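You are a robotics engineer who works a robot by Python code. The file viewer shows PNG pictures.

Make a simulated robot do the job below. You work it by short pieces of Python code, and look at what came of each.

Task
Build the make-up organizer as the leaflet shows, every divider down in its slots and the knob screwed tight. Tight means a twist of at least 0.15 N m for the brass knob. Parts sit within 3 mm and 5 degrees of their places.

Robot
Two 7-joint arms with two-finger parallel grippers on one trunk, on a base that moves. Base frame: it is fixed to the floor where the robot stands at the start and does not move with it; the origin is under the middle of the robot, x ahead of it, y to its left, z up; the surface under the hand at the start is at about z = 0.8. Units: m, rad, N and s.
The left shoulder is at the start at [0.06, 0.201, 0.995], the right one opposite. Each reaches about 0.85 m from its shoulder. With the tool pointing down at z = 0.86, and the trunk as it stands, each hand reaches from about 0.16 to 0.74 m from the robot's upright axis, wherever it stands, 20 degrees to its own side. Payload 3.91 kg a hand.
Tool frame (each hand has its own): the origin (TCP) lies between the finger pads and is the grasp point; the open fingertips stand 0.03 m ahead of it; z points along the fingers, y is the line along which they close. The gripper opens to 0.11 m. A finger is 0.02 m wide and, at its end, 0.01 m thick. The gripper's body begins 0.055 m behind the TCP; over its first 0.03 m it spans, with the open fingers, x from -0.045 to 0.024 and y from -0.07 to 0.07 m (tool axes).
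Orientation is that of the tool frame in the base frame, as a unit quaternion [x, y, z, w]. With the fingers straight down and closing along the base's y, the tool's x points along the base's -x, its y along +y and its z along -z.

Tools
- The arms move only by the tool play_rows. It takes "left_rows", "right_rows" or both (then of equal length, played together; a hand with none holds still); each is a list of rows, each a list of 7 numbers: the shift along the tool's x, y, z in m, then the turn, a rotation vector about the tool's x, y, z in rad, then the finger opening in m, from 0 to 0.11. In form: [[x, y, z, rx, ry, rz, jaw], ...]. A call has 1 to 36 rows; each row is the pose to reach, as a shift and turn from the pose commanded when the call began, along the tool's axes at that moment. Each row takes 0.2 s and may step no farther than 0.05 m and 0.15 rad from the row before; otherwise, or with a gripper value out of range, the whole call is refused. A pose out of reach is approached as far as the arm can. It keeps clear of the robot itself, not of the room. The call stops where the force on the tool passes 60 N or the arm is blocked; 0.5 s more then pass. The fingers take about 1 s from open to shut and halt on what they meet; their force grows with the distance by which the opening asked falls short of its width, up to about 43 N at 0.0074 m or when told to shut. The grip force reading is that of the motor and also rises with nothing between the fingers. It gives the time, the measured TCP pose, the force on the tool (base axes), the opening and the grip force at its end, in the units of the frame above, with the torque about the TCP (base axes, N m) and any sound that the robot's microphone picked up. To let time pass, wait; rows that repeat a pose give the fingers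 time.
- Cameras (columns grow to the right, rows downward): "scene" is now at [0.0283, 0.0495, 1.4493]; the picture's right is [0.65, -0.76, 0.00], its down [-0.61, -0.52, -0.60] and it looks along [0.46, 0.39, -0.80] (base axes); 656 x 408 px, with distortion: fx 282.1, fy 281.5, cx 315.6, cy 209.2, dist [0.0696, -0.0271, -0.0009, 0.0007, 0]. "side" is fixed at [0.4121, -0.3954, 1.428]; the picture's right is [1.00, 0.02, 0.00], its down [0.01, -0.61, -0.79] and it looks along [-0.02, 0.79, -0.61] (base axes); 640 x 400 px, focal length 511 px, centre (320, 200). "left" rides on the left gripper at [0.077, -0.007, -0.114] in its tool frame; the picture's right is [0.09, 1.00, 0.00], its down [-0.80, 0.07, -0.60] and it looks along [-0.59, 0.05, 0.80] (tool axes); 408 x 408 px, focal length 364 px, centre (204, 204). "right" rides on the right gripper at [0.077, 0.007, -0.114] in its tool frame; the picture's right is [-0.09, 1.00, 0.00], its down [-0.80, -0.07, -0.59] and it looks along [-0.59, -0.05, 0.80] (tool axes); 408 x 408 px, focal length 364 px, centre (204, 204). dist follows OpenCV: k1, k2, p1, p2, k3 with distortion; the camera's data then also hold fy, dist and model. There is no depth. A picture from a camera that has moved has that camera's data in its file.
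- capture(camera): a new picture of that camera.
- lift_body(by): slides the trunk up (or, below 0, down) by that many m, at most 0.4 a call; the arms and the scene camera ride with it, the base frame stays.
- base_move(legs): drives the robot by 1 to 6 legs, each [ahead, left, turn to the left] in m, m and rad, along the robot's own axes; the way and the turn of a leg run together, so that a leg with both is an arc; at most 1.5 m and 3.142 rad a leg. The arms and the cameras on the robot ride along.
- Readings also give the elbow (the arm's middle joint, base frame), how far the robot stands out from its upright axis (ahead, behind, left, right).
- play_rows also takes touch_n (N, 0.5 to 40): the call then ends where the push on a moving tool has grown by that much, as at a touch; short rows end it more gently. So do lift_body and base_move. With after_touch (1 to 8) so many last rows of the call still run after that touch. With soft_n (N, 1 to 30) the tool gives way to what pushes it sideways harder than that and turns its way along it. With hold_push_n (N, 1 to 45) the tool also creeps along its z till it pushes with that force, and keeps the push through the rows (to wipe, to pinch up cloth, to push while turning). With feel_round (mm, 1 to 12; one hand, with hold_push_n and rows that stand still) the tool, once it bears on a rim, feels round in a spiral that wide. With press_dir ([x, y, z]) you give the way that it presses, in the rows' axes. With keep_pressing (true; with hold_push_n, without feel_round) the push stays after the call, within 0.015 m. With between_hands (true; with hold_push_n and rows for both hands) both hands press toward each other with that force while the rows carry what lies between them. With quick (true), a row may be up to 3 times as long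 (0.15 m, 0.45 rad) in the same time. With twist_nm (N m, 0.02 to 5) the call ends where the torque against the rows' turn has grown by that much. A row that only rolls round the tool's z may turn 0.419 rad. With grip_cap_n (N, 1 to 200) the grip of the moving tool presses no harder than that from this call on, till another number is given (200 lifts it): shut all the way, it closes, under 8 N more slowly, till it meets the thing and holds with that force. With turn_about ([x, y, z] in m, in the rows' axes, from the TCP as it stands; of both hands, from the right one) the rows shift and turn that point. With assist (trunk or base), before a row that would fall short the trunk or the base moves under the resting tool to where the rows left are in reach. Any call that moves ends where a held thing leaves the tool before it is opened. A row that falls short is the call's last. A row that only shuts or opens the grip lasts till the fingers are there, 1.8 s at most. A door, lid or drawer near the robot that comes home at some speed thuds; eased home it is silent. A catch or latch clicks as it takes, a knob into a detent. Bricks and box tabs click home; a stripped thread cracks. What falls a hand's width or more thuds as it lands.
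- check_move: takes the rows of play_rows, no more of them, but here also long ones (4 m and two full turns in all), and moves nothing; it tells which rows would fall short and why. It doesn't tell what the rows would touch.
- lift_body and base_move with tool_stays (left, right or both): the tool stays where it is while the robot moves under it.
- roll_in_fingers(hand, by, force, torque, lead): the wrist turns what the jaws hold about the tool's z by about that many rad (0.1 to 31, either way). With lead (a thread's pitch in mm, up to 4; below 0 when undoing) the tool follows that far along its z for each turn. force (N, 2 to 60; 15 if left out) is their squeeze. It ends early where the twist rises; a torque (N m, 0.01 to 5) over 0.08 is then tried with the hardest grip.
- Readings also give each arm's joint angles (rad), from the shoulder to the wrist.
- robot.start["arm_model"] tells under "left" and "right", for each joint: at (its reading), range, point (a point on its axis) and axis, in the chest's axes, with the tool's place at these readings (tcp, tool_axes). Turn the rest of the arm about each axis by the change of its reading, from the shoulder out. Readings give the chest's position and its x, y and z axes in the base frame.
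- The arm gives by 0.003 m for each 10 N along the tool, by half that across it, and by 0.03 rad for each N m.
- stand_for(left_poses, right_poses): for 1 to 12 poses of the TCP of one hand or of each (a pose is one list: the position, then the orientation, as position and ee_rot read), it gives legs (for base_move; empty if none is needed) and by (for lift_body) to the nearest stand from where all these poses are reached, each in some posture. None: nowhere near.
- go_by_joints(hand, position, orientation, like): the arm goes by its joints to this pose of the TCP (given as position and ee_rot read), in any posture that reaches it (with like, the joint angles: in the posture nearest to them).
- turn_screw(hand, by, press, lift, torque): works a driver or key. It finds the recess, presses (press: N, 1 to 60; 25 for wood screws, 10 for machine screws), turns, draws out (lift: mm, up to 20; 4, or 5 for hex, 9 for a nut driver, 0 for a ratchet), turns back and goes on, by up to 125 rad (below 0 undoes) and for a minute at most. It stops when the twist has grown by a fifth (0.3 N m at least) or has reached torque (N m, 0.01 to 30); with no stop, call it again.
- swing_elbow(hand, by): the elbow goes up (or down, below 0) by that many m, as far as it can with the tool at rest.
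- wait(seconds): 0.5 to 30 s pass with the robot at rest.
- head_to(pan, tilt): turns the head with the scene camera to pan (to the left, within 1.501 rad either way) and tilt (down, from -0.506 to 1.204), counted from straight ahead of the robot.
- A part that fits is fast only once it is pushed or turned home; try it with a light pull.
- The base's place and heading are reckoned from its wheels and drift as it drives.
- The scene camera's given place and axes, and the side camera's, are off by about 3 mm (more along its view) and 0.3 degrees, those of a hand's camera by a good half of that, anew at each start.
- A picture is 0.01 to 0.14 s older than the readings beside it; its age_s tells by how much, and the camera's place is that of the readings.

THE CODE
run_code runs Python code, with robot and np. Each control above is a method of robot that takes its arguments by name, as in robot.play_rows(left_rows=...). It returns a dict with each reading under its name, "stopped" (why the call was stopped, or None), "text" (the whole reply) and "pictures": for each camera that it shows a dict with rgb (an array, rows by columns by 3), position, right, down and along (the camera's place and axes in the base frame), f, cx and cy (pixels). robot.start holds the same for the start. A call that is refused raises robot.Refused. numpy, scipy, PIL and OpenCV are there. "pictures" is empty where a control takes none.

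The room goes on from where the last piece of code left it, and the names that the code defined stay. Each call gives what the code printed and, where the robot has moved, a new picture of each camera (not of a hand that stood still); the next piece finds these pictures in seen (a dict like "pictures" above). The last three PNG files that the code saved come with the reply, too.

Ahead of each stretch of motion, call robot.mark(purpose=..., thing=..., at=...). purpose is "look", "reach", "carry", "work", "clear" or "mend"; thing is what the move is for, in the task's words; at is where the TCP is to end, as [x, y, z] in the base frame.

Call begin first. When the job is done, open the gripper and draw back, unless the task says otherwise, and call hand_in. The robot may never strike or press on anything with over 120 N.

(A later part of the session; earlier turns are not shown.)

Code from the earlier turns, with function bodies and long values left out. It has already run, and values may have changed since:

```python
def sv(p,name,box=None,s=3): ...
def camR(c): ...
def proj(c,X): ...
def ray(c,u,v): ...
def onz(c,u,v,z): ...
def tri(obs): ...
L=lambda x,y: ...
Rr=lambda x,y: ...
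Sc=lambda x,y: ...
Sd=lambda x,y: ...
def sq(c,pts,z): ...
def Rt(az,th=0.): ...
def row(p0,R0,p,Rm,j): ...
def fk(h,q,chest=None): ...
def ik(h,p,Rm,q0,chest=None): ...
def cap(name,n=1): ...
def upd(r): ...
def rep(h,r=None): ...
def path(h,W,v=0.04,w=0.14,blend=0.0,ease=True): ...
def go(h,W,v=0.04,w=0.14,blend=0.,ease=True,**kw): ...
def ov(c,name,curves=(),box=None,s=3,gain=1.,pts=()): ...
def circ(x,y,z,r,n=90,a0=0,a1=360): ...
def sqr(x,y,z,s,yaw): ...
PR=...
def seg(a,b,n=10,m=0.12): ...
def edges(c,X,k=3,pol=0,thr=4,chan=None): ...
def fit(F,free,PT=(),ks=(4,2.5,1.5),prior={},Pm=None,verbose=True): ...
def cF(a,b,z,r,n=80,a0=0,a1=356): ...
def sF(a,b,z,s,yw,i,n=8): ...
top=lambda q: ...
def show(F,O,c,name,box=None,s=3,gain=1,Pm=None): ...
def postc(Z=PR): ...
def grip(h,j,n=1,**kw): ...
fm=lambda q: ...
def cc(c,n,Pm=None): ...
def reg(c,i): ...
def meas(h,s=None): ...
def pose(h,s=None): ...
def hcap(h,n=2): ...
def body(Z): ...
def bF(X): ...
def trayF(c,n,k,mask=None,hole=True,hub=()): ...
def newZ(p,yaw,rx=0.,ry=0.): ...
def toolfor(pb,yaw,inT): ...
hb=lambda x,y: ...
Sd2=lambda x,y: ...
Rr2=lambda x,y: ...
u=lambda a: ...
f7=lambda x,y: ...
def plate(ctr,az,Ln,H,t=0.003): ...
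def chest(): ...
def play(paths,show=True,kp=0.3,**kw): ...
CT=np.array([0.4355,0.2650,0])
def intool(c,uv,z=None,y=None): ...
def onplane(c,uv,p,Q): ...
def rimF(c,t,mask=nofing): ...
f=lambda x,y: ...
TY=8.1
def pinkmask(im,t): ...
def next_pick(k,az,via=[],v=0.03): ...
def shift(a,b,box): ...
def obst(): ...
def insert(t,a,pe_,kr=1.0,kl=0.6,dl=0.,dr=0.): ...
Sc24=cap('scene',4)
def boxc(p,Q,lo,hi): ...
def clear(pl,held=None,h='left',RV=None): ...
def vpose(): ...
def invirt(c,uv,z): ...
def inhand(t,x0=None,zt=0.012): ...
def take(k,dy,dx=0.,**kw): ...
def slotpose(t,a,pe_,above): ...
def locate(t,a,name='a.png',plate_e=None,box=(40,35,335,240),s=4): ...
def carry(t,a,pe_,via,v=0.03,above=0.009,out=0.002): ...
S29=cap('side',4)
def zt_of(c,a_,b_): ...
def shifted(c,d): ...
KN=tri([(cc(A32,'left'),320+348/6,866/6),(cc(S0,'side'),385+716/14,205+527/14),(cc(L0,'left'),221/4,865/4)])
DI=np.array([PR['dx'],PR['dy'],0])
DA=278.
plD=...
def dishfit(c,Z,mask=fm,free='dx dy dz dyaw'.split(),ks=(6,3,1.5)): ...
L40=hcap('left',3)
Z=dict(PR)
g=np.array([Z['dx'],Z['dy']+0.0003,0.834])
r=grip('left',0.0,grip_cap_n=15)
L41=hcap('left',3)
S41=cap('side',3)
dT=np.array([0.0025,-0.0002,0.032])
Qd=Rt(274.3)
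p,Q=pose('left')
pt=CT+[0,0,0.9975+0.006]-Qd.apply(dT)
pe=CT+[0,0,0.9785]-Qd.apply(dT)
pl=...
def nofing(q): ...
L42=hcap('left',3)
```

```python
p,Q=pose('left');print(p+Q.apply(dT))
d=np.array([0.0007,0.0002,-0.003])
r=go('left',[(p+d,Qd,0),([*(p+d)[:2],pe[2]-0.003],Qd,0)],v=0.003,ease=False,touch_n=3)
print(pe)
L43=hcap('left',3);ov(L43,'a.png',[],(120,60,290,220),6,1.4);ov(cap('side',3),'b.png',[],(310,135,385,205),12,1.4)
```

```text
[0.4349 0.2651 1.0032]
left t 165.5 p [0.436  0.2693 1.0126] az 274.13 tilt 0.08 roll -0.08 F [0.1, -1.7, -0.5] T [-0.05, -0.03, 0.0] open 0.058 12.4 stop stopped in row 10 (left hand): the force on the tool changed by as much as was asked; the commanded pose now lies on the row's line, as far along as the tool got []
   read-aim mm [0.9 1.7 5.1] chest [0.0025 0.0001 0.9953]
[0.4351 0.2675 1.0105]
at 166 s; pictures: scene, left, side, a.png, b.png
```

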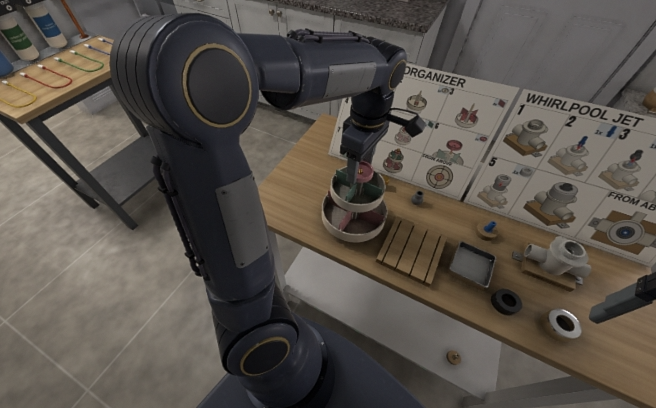

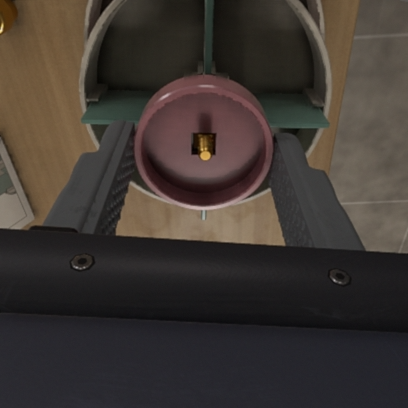

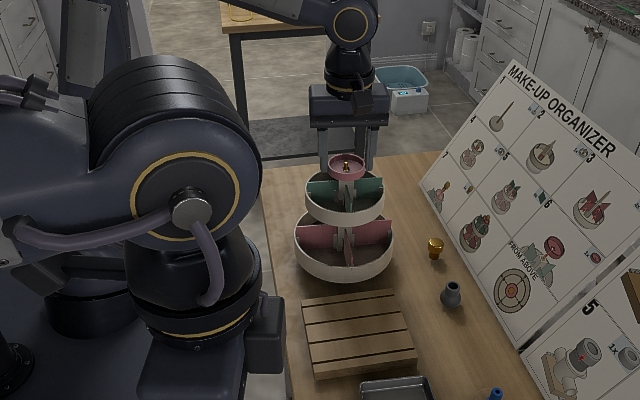

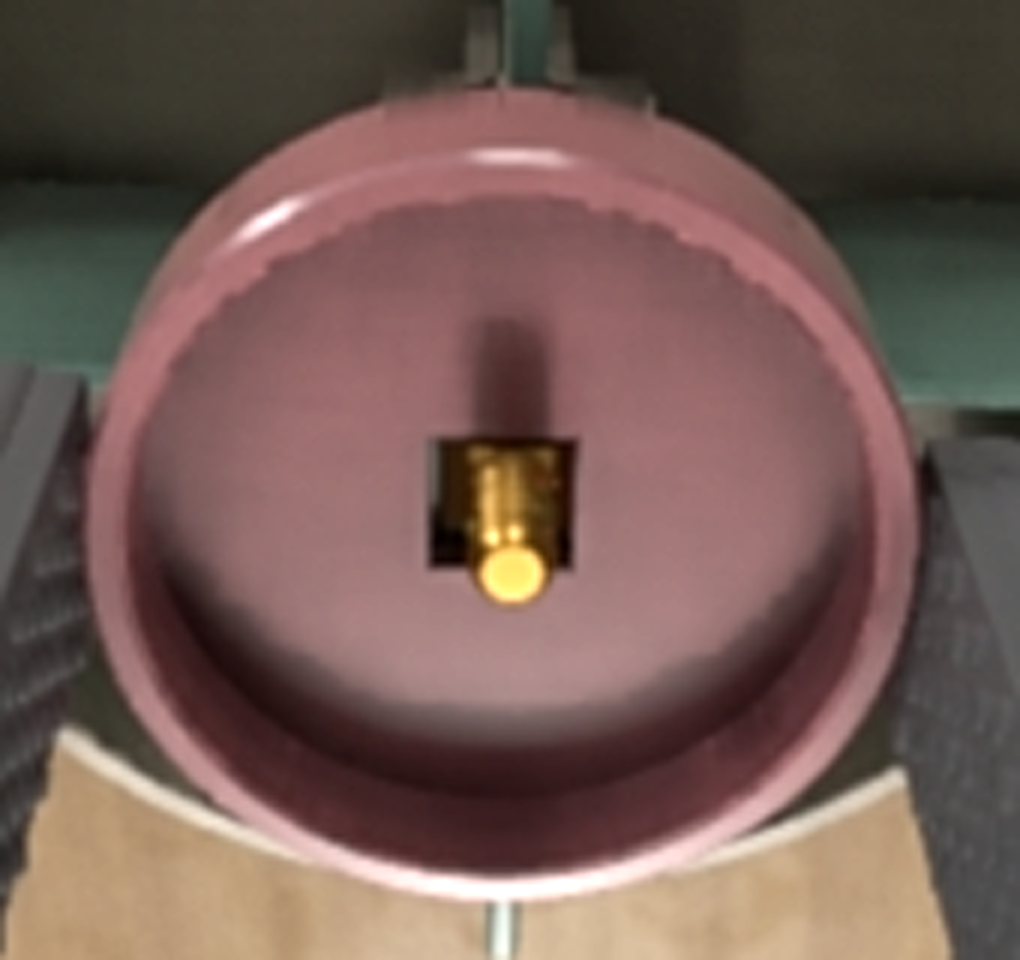

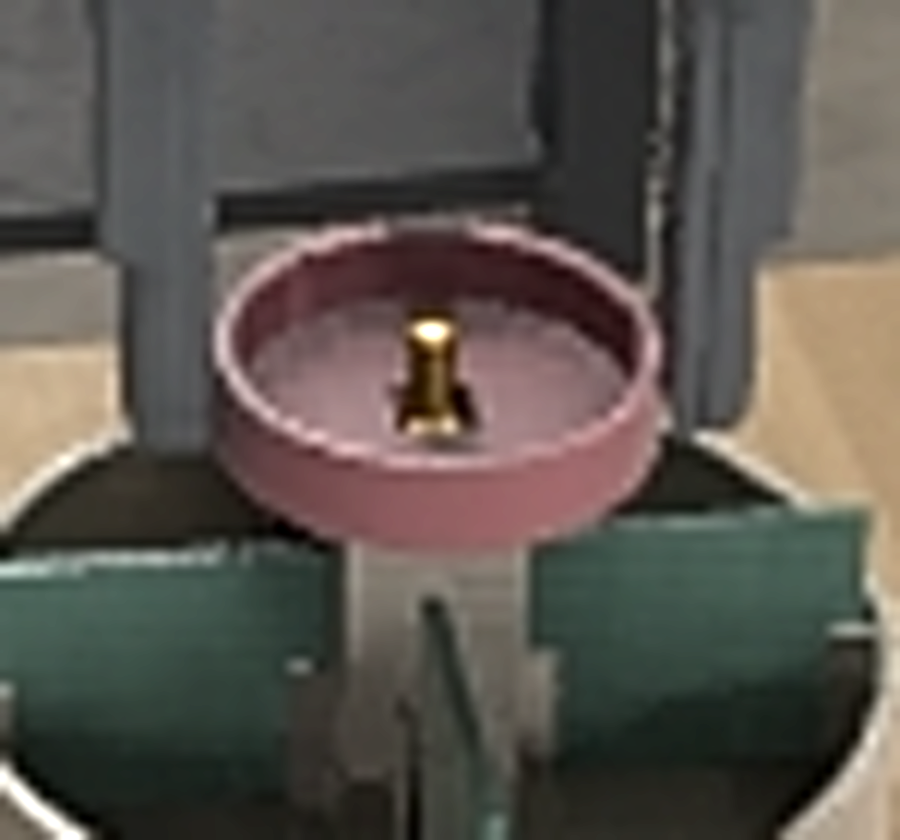

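```python
p,Q=pose('left');d=np.array([-0.0004,-0.0008,-0.0005])
r=go('left',[(p+d,Q,0),([*(p+d)[:2],pe[2]-0.003],Q,0)],v=0.0012,ease=False,touch_n=5)
L44=hcap('left',3);ov(L44,'a.png',[],(160,110,250,180),10,1.6);ov(cap('side',3),'b.png',[],(310,135,385,205),12,1.4)
```

```text
left t 166.9 p [0.4353 0.2679 1.014 ] az 274.13 tilt 0.01 roll -0.16 F [0.3, -1.3, -0.9] T [-0.04, 0.0, -0.03] open 0.058 11.8 stop stopped in row 4 (left hand): the force on the tool changed by as much as was asked; the commanded pose now lies on the row's line, as far along as the tool got []
   read-aim mm [-0.3 -0.7  6.5] chest [0.0025 0.0002 0.9953]
at 167 s; pictures: scene, side, a.png, b.png
```

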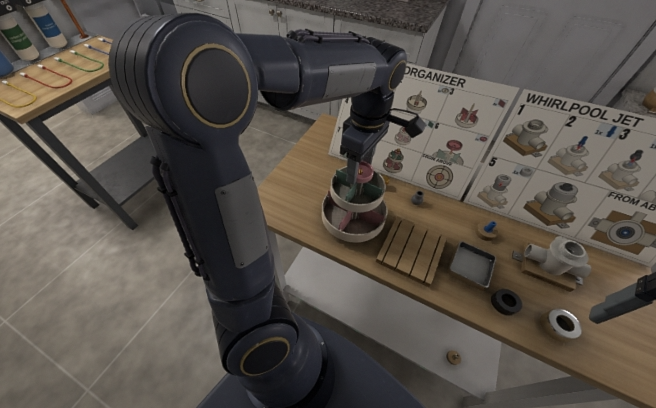

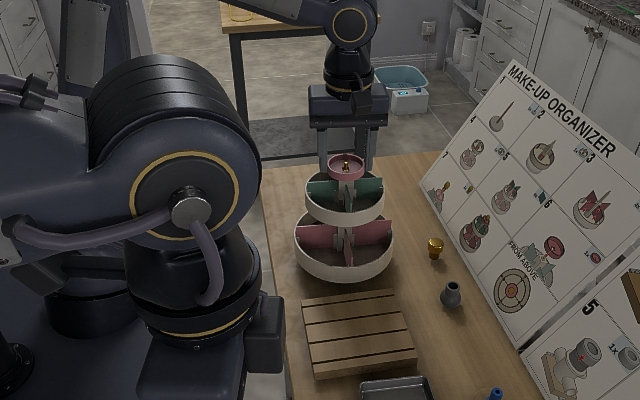

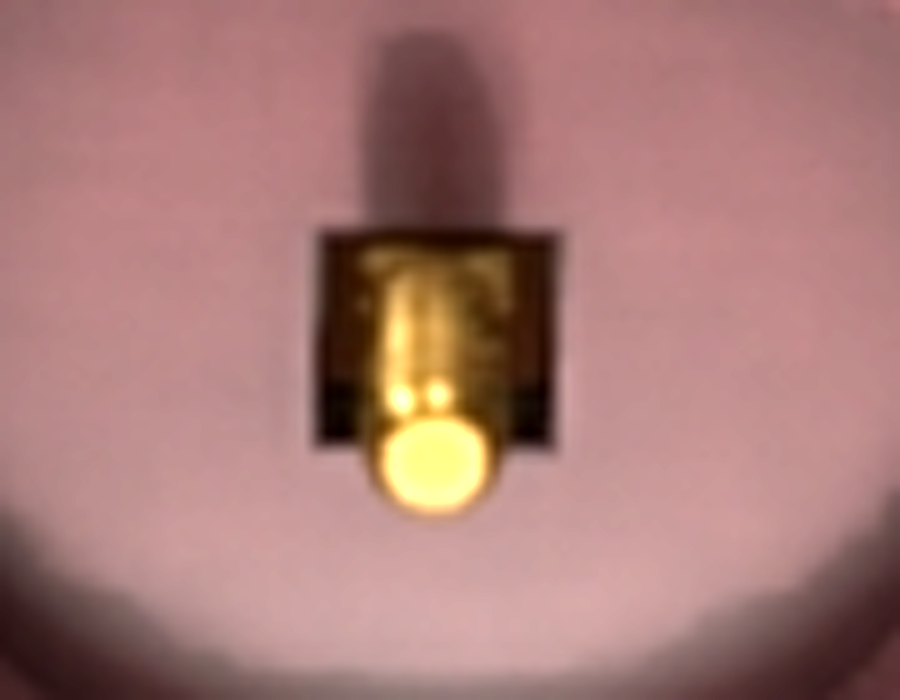

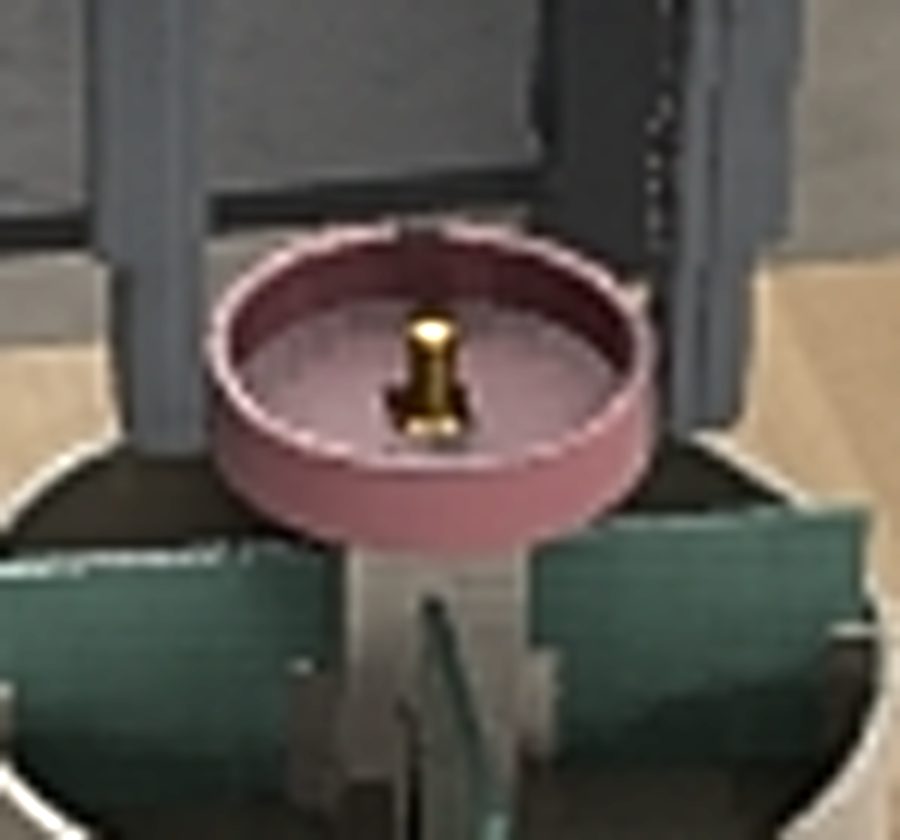

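```python
def nofing(q): return (q[:,1]<228)&~((q[:,1]>88)&(q[:,1]<178))&(np.hypot(q[:,0]-204,q[:,1]-142)>72)
p0_=pose('left')[0].copy()
c=locate('g',278.1,box=(60,0,350,230))
p,Q=pose('left');print('dish bottom centre',p+Q.apply(dT)-CT)
c=hcap('left',3);k=cc(c,'left')
print('stud top',onz(k,160+43.6,110+46.6,0.9975)-CT, 'pyr top edge',onz(k,160+43.6,110+25.0,0.983)-CT)
print(tri([(k,203.6,156.6),(cc(S29,'side'),325+253/12,145+211/12),(cc(Sc24,'scene'),315+553/12,165+66/12)]))
ov(cc(S29,'side'),'b.png',[circ(*CT[:2],0.9975,0.003),sqr(*CT[:2],0.983,0.006,TY),sqr(*CT[:2],0.9785,0.0242,TY)],(335,158,358,182),36,1.5)
```

```text
{'tx': 0.4357, 'ty': 0.2658, 'tz': 0.9472}
[(73, 0.24), (68, 0.57)]
est. error mm [0.2 0.8 0.7]
dish bottom centre [ 0.0001 -0.0004  0.9813]
stud top [ 0.0002 -0.001   0.9975] pyr top edge [ 0.0007 -0.0036  0.983 ]
(array([0.4354, 0.2651, 0.996 ]), [array([0.3, 0.7]), array([-0.4,  0.8]), array([ 0.1, -0.6])])
at 167 s; pictures: a.png, b.png
```

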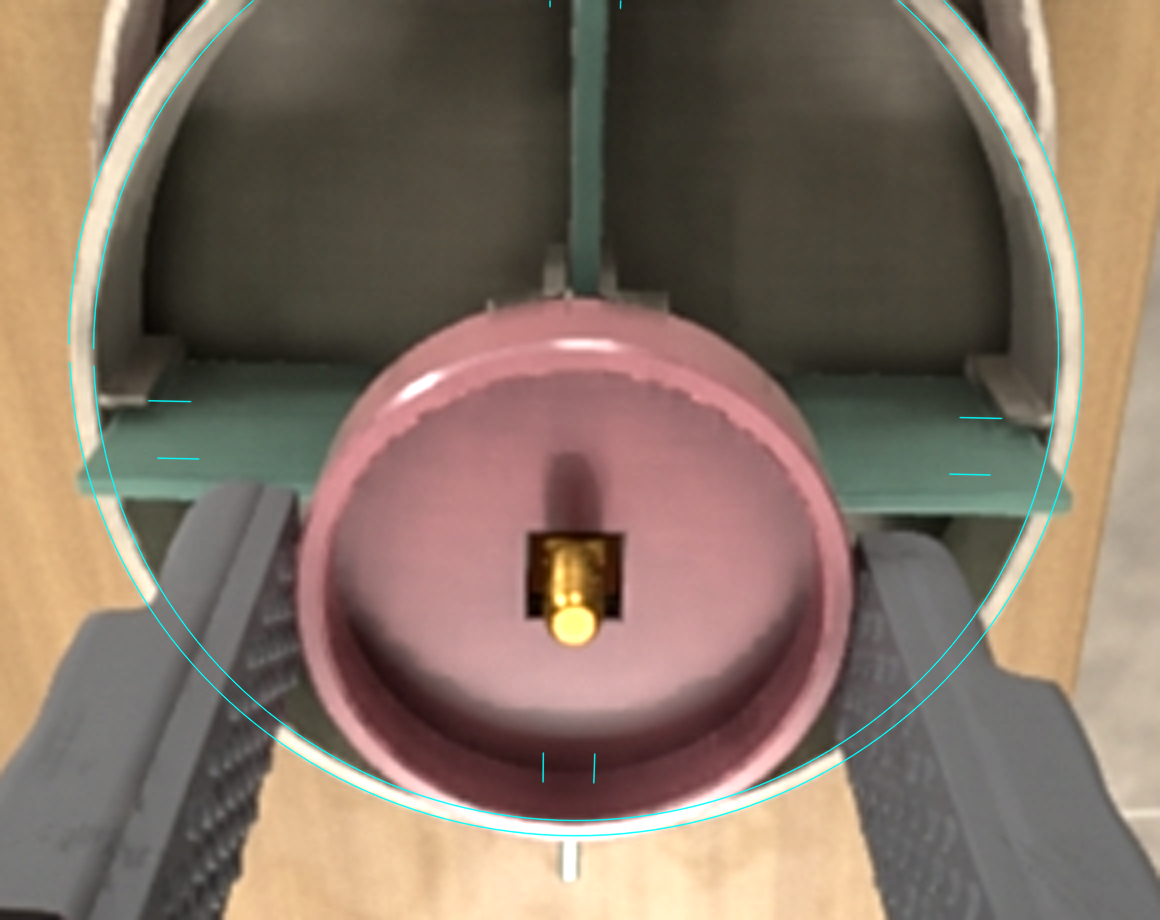

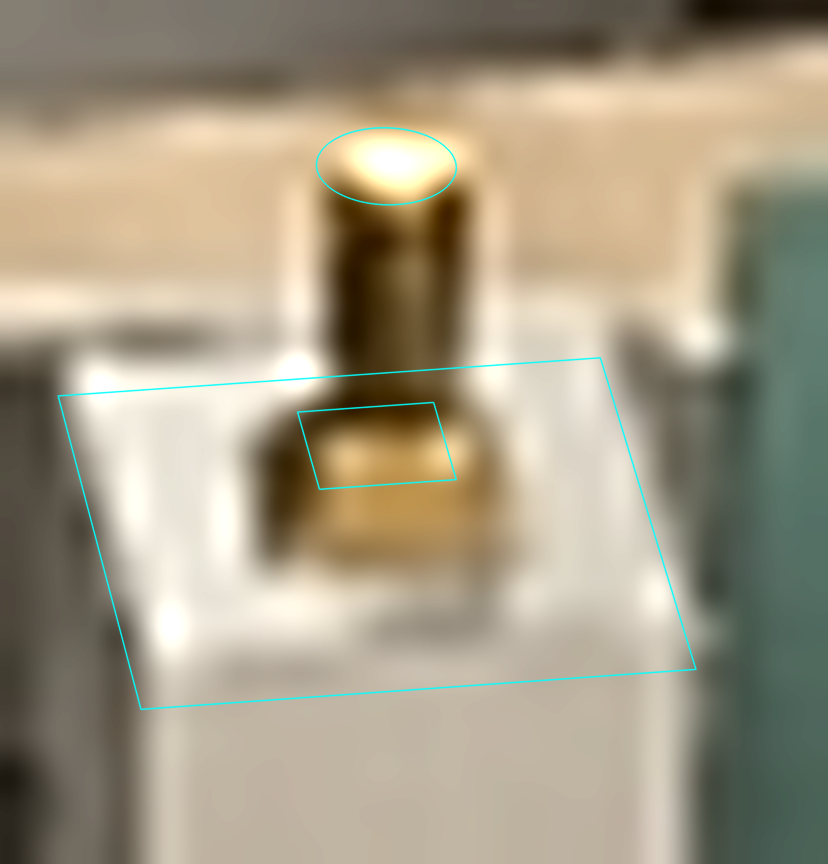

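```python
p,Q=pose('left');KP=KN[0].copy();KA=274.
_ob2=obst
def obst():
    o=_ob2();o['dish']=np.vstack([circ(*CT[:2],z,0.0293,70) for z in(0.981,0.9945)]);return o
robot.mark(purpose='clear',thing='pink dish',at=list(p+[0,0,0.04]))
grip('left',0.074)
L45=hcap('left',3);S45=cap('side',3)
g=KP+[0,0,0.0155]
pl=path('left',[(p+[0,0,0.042],None,0.074),((0.57,0.268,1.045),Rt(KA),0.05),(g+[0,0,0.14],Rt(KA),0.044),(g+[0,0,0.045],Rt(KA),0.044),(g+[0,0,0.027],Rt(KA),0.044),(g+[0,0,0.025],Rt(KA),0.044)],v=0.03,blend=2)
assert clear(pl)>4
robot.mark(purpose='reach',thing='brass knob',at=list(g))
play({'left':pl})
L46=hcap('left',3);S46=cap('side',4)
def knobc(x,y,z): return [circ(x,y,z,0.0105),circ(x,y,z-0.0015,0.012),circ(x,y,z-0.016,0.012),circ(x,y,z-0.032,0.008)]
ov(cc(L46,'left'),'a.png',knobc(*KP),(140,60,270,190),7,1.5);ov(S46,'b.png',[],(310,135,385,205),12,1.4);ov(L45,'c.png',[],(160,110,250,180),10,1.6)
```

```text
left t 167.7 p [0.4367 0.2681 1.0131] az 274.13 tilt 0.08 roll -0.08 F [0.1, -0.4, 0.1] T [0.01, 0.04, -0.01] open 0.0739 0.0 stop None []
15 rows [(7.2, ('f1', 'dish')), (7.6, ('f2', 'dish')), (22.5, ('f1', 'g@188')), (22.7, ('f2', 'g@8')), (23.5, ('f1', 'post')), (24.8, ('f1', 'hub')), (24.8, ('f2', 'hub'))]
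left t 171.1 p [0.5966 0.2689 0.8688] az 274.13 tilt -0.09 roll 0.24 F [0.1, 0.5, 0.5] T [0.0, 0.03, -0.04] open 0.044 0.0 stop None []
   read-aim mm [-1.9  0.6 -1.7] chest [0.003  0.0002 0.9954]
at 171 s; pictures: scene, left, side, a.png, b.png, c.png
```

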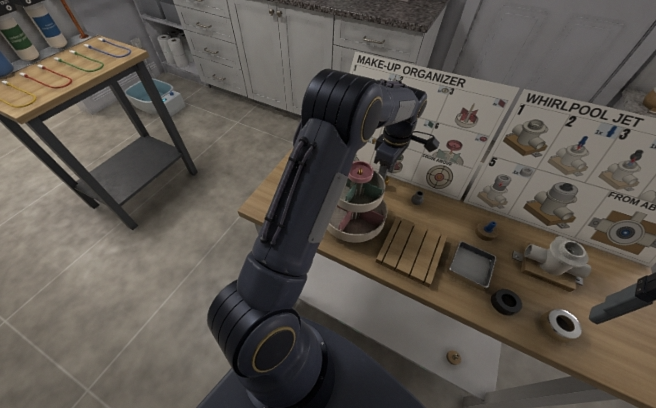

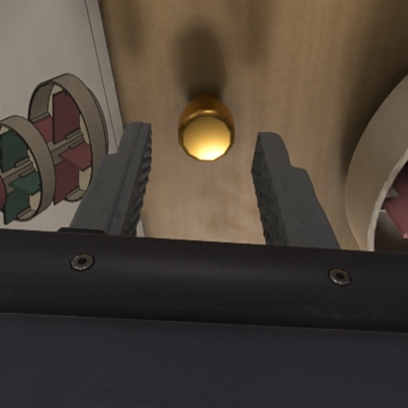

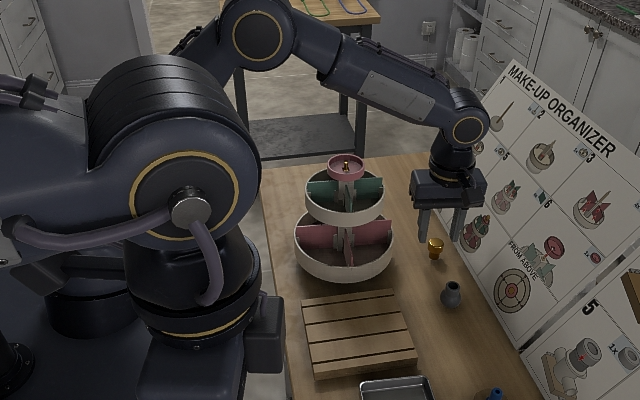

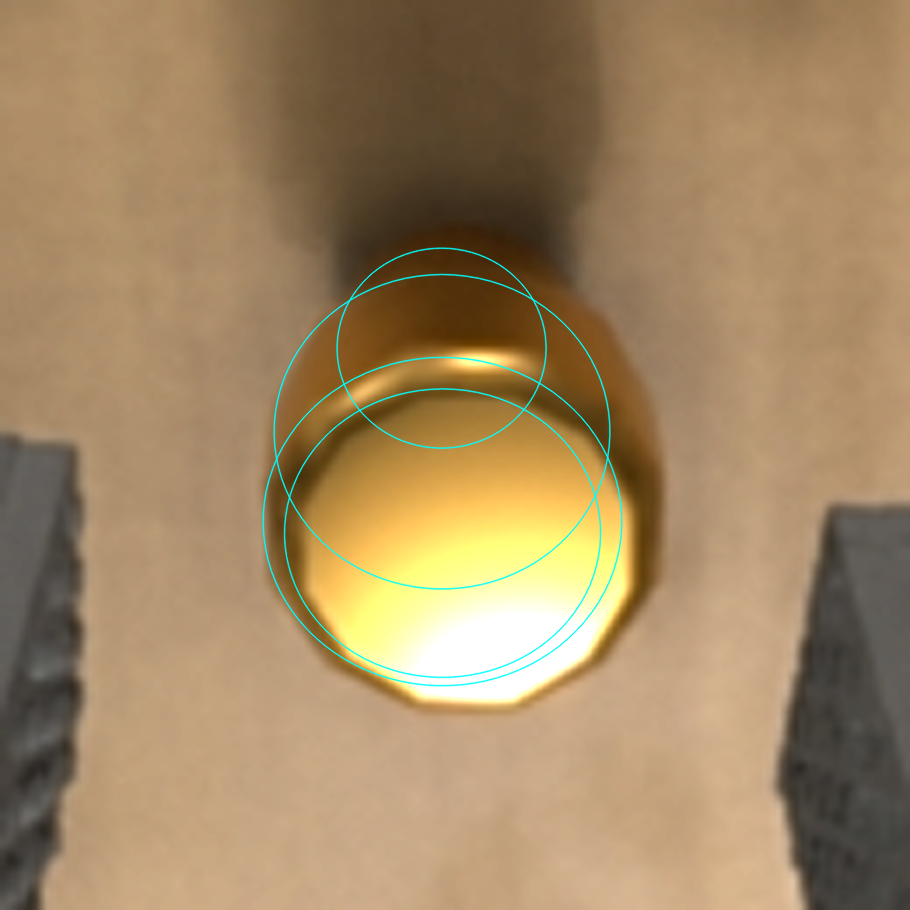

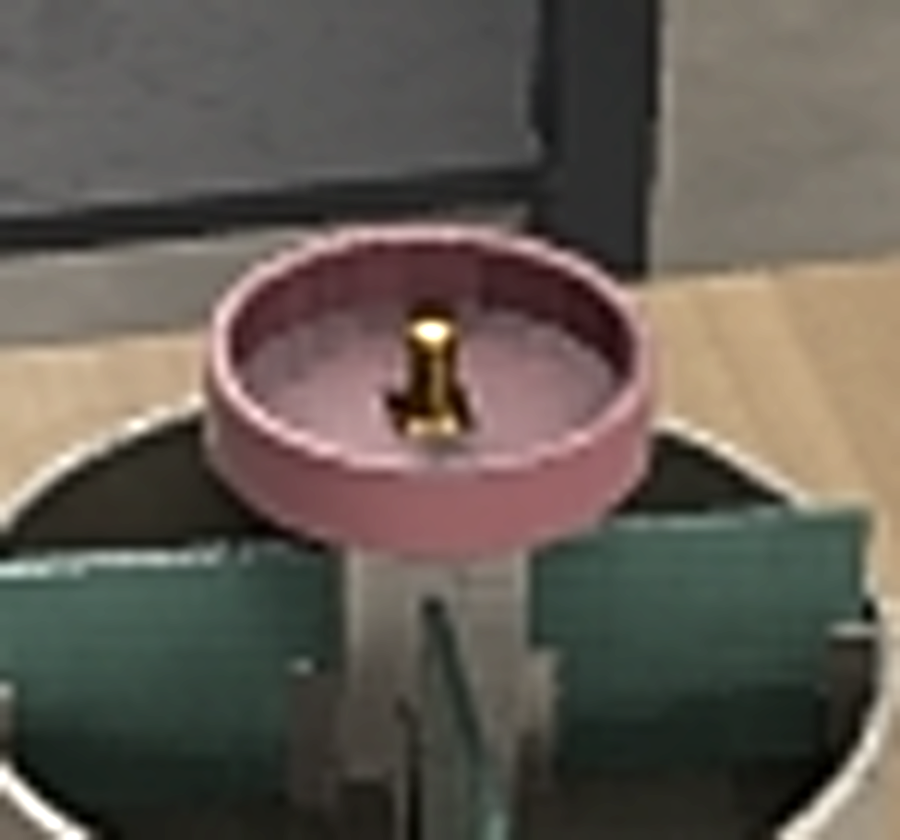

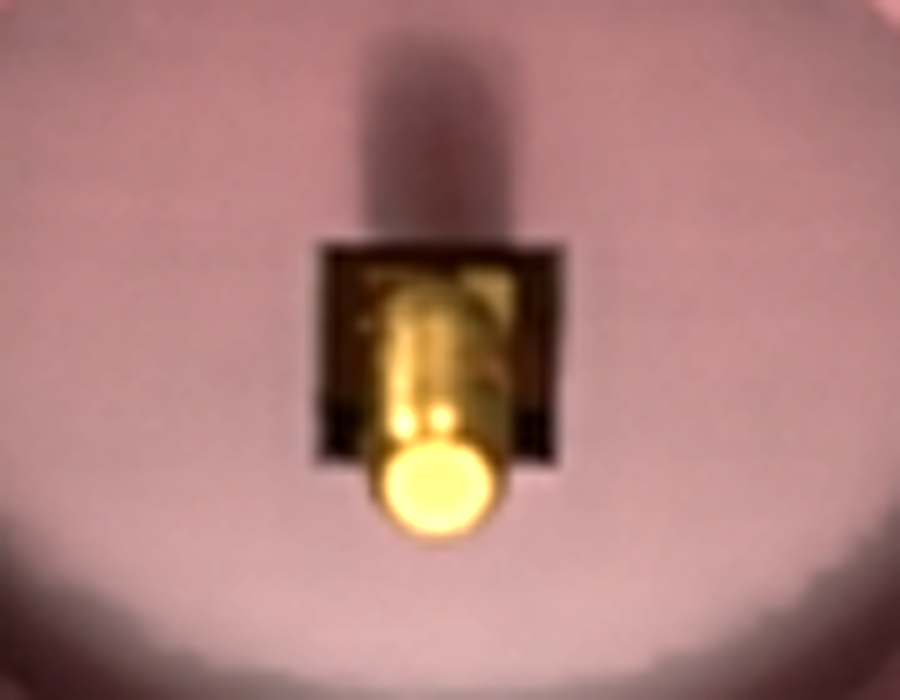

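```python
k=cc(L46,'left');kt=onz(k,140+467/7,60+551/7,0.832);print(kt,pose('left')[0])
vs=np.array([onz(k,140+x/7,60+y/7,0.832) for x,y in((418,700),(520,704),(597,657),(633,588),(302,578),(338,652))]);print(np.linalg.norm(vs-kt,axis=1),np.degrees(np.arctan2(*(vs-kt)[:,1::-1].T))%30)
p,Q=pose('left');g=kt+[0,0,0.0155];g[:2]=p[:2]+(g[:2]-p[:2])*0.7
r=go('left',[(g+[0,0,0.012],Rt(KA),0.04),(g+[0,0,0.002],Rt(KA),0.04),(g,Rt(KA),0.04)],v=0.012)
L47=hcap('left',3);S47=cap('side',3);p,Q=pose('left')
ov(cc(L47,'left'),'a.png',[p+Q.apply(circ(0,0,0.0155,0.011)),p+Q.apply(circ(0,0,0.0155+0.032,0.008))],(140,90,270,210),7,1.5)
ov(cc(S47,'side'),'b.png',[p+Q.apply(circ(0,0,0.0155,0.011))]+[p+Q.apply([[0.01,s*0.02,-0.03],[0.01,s*0.02,0.03],[-0.01,s*0.02,0.03],[-0.01,s*0.02,-0.03]]) for s in(1,-1)],(405,210,470,270),12,1.5)
```

```text
[0.5965 0.2681 0.832 ] [0.5979 0.2685 0.87  ]
[0.0117 0.0121 0.0119 0.0114 0.0111 0.0115] [22.8176 26.9414 27.4004 25.3679 19.3361 20.0139]
left t 172.2 p [0.5961 0.2689 0.8474] az 274.13 tilt -0.09 roll 0.24 F [0.3, 0.1, -0.2] T [0.03, 0.02, 0.0] open 0.0411 0.0 stop None []
   read-aim mm [-0.9  0.7 -0. ] chest [0.0031 0.0002 0.9954]
at 172 s; pictures: scene, left, side, a.png, b.png
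```

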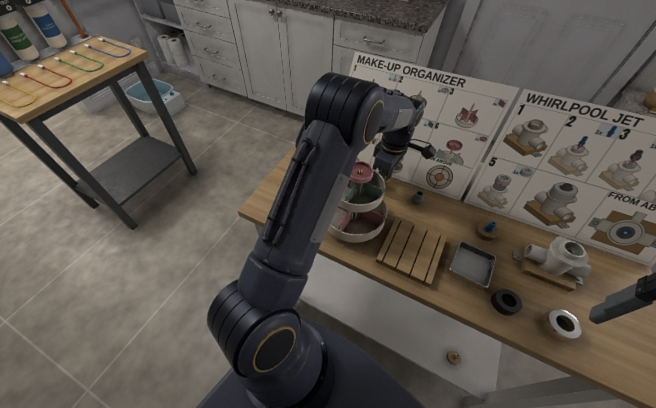

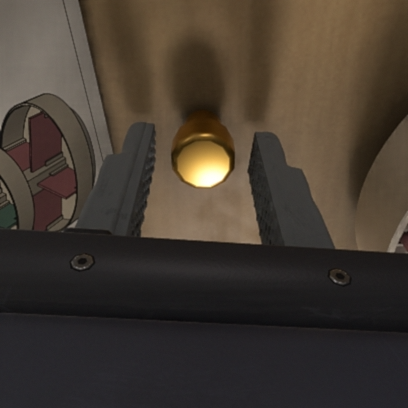

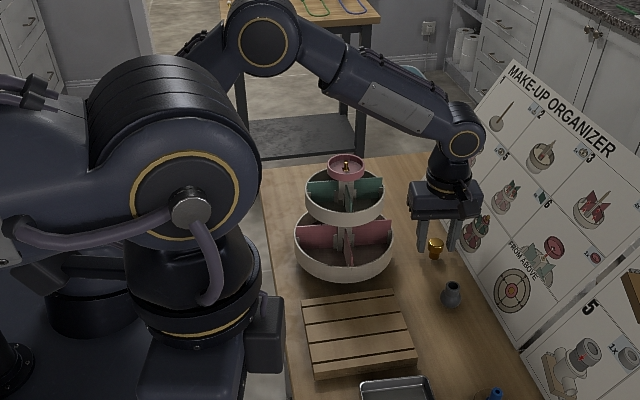

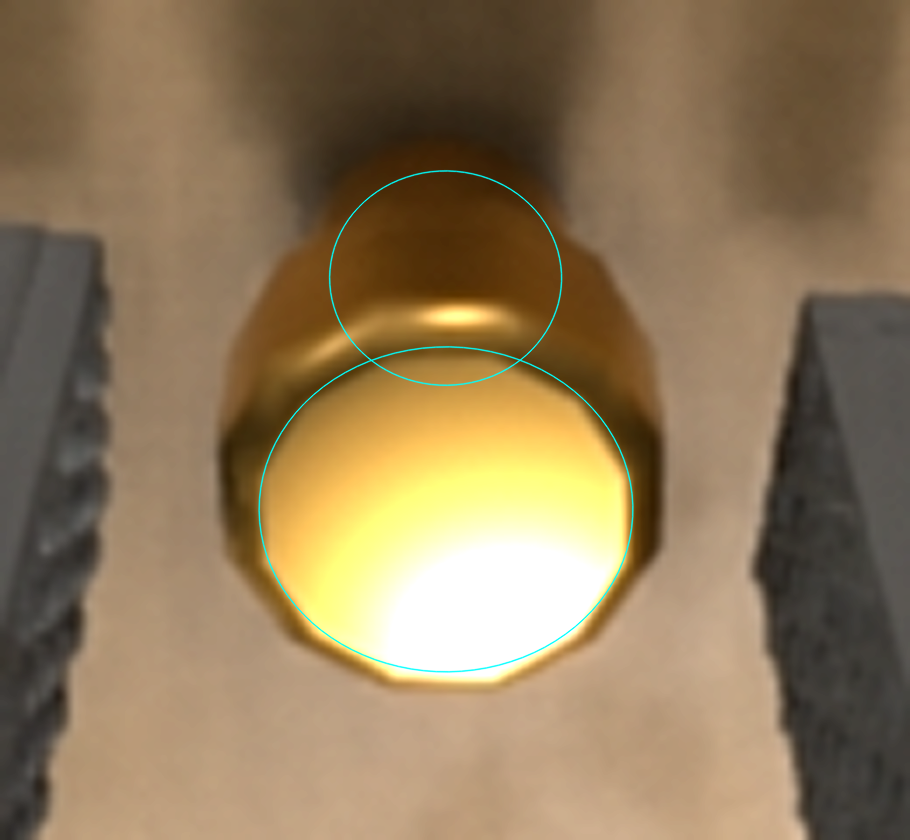

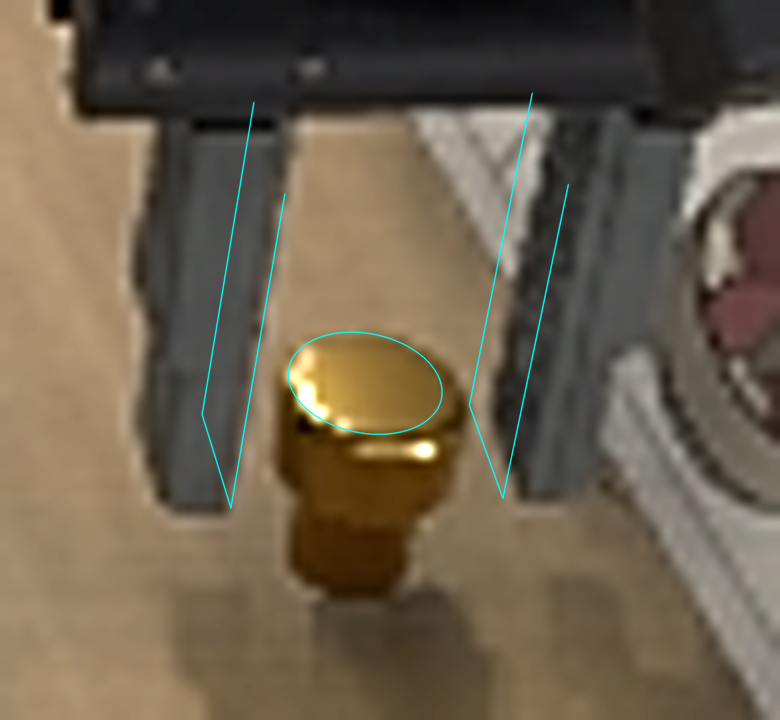

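```python
r=grip('left',0.0,grip_cap_n=20);assert 0.022<r['left_opening']<0.029
L48=hcap('left',3)
p,Q=pose('left');Qk=Rt(KA);pt=CT+[0,0,0.997+0.006+0.0485]
pl=path('left',[(p+[0,0,0.17],None,0),(p*[.6,.6,0]+pt*[.4,.4,0]+[0,0,1.07],Qk,0),(pt+[0,0,0.018],Qk,0),(pt+[0,0,0.005],Qk,0),(pt+[0,0,0.001],Qk,0),(pt,Qk,0)],v=0.03,blend=2)
assert clear([(a_,b_,0.026) for a_,b_,_ in pl],([-0.014,-0.014,0.015],[0.014,0.014,0.0485]))>3
robot.mark(purpose='carry',thing='brass knob',at=list(pt-[0,0,0.008]))
play({'left':pl})
L49=hcap('left',3);S49=cap('side',4);Sc49=cap('scene',4);p,Q=pose('left')
ov(cc(L49,'left'),'a.png',[circ(*CT[:2],0.9465,r_) for r_ in(0.0648,0.0618)]+[circ(*CT[:2],0.9943,r_) for r_ in(0.029,0.0265)]+[circ(*CT[:2],0.997,0.003),sqr(*CT[:2],0.9843,0.0106,8.1),p+Q.apply(circ(0,0,0.0155,0.011))],(80,0,330,220),5,1.4)
ov(S49,'b.png',[],(315,125,380,190),12,1.6);ov(Sc49,'c.png',[],(340,145,385,190),18,1.8)
```

```text
left t 174.0 p [0.5956 0.2693 0.8463] az 274.21 tilt 0.16 roll 0.17 F [0.1, 0.2, -0.8] T [0.0, -0.02, 0.0] open 0.0255 16.4 stop None []
15 rows [(5.0, ('held', 'post')), (12.8, ('held', 'dish')), (23.0, ('held', 'hub')), (24.7, ('f1', 'post')), (24.7, ('f2', 'post')), (24.8, ('f2', 'leaflet')), (27.0, ('f1', 'dish'))]
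left t 177.3 p [0.4351 0.267  1.0515] az 274.21 tilt 0.16 roll 0.01 F [0.5, 0.1, -0.9] T [0.0, 0.04, -0.02] open 0.0255 16.6 stop None []
   read-aim mm [ 0.2  1.9 -0.2] chest [0.0025 0.0003 0.9954]
at 177 s; pictures: scene, left, side, a.png, b.png, c.png
```

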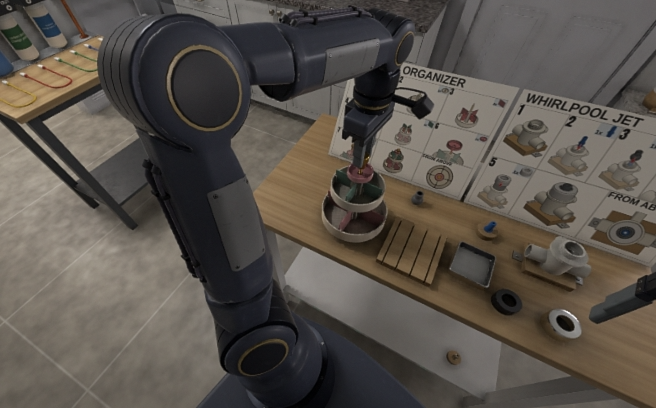

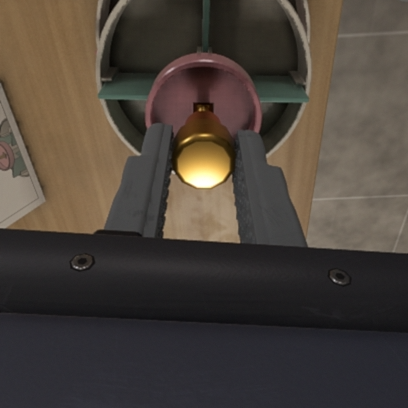

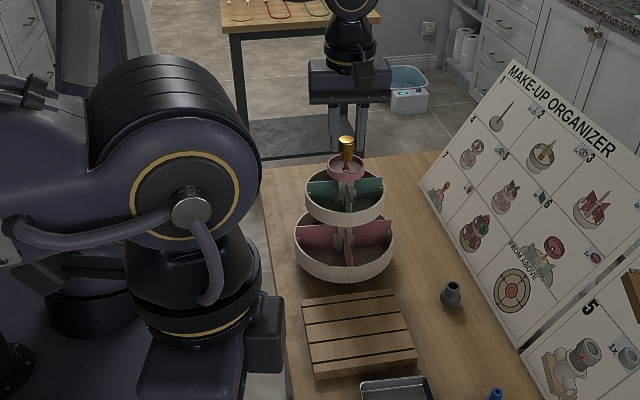

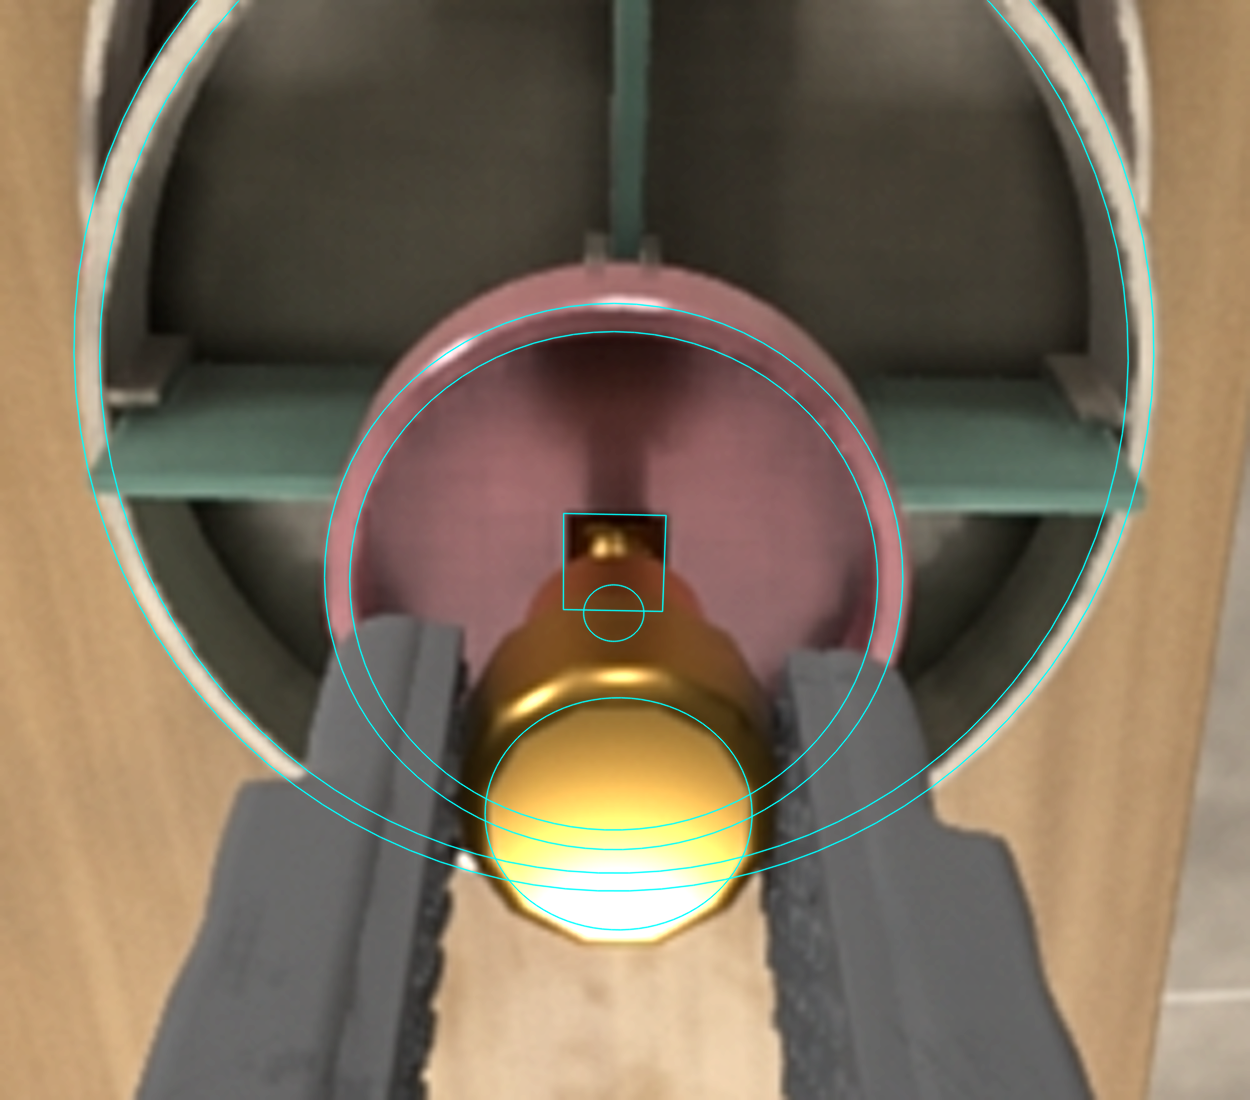

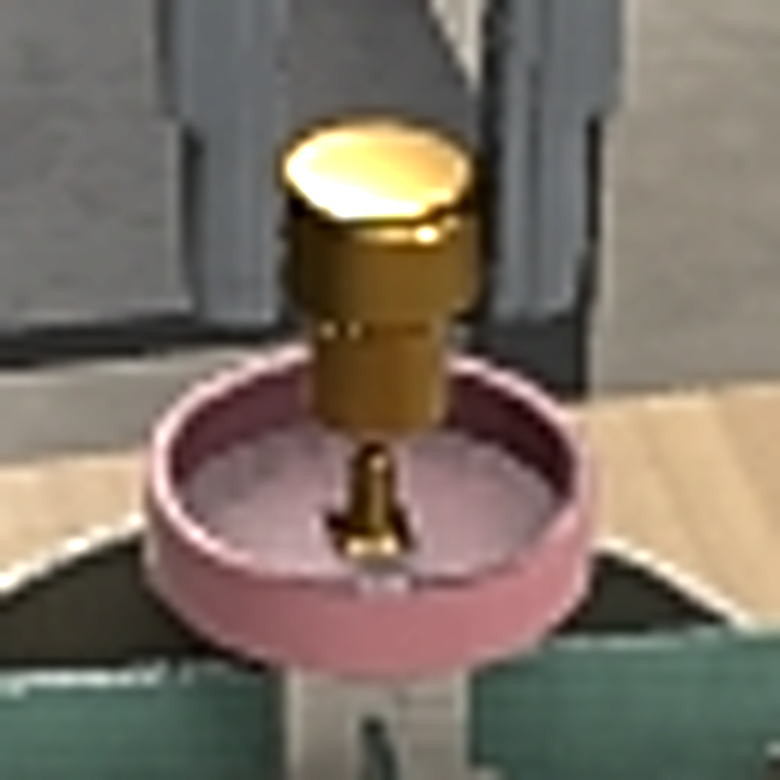

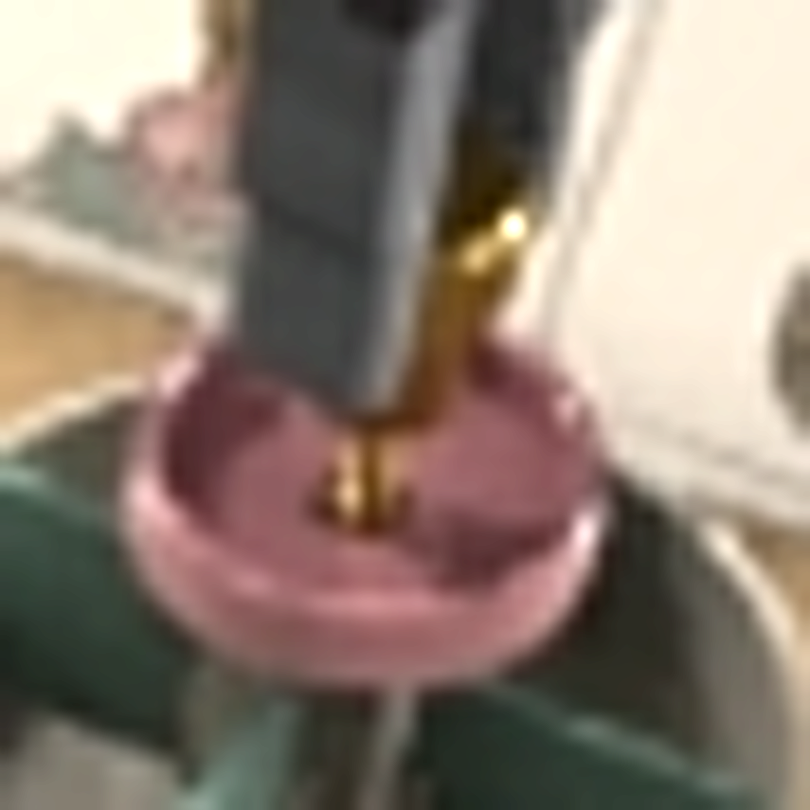

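```python
def nofing(q): return (q[:,1]<152)&~((q[:,1]>80)&(q[:,1]<104))
locate('g',278.1,box=(60,0,350,230));p,Q=pose('left');kb=p+Q.apply([-0.0004,-0.0002,0.0485]);print(kb-CT)
d=(CT-kb)*[0.7,0.7,0]+[0,0,-0.002]
r=go('left',[(p+d,Qk,0),(p+d+[0,0,-0.018],Qk,0)],v=0.002,ease=False,touch_n=3)
locate('g',278.1,box=(60,0,350,230));p,Q=pose('left');kb=p+Q.apply([-0.0004,-0.0002,0.0485]);print(kb-CT)
S50=cap('side',4);ov(S50,'b.png',[],(315,125,380,190),12,1.6)
```

```text
{'tx': 0.435, 'ty': 0.2648, 'tz': 0.9472}
[(82, 0.21), (81, 0.31)]
est. error mm [-0.5 -0.2  0.7]
[0.0002 0.0012 1.0025]
left t 179.3 p [0.4342 0.2659 1.0429] az 274.13 tilt 0.25 roll -0.07 F [1.8, -0.5, -1.6] T [0.05, -0.08, 0.01] open 0.0255 16.5 stop stopped in row 7 (left hand): the force on the tool changed by as much as was asked; the commanded pose now lies on the row's line, as far along as the tool got []
   read-aim mm [-1.4  0.9 12.1] chest [0.0027 0.0003 0.9953]
{'tx': 0.4351, 'ty': 0.2656, 'tz': 0.9463}
[(80, 0.18), (81, 0.42)]
est. error mm [-0.4  0.6 -0.2]
[-0.0006  0.0005  0.9946]
at 179 s; pictures: scene, left, side, a.png, b.png
```

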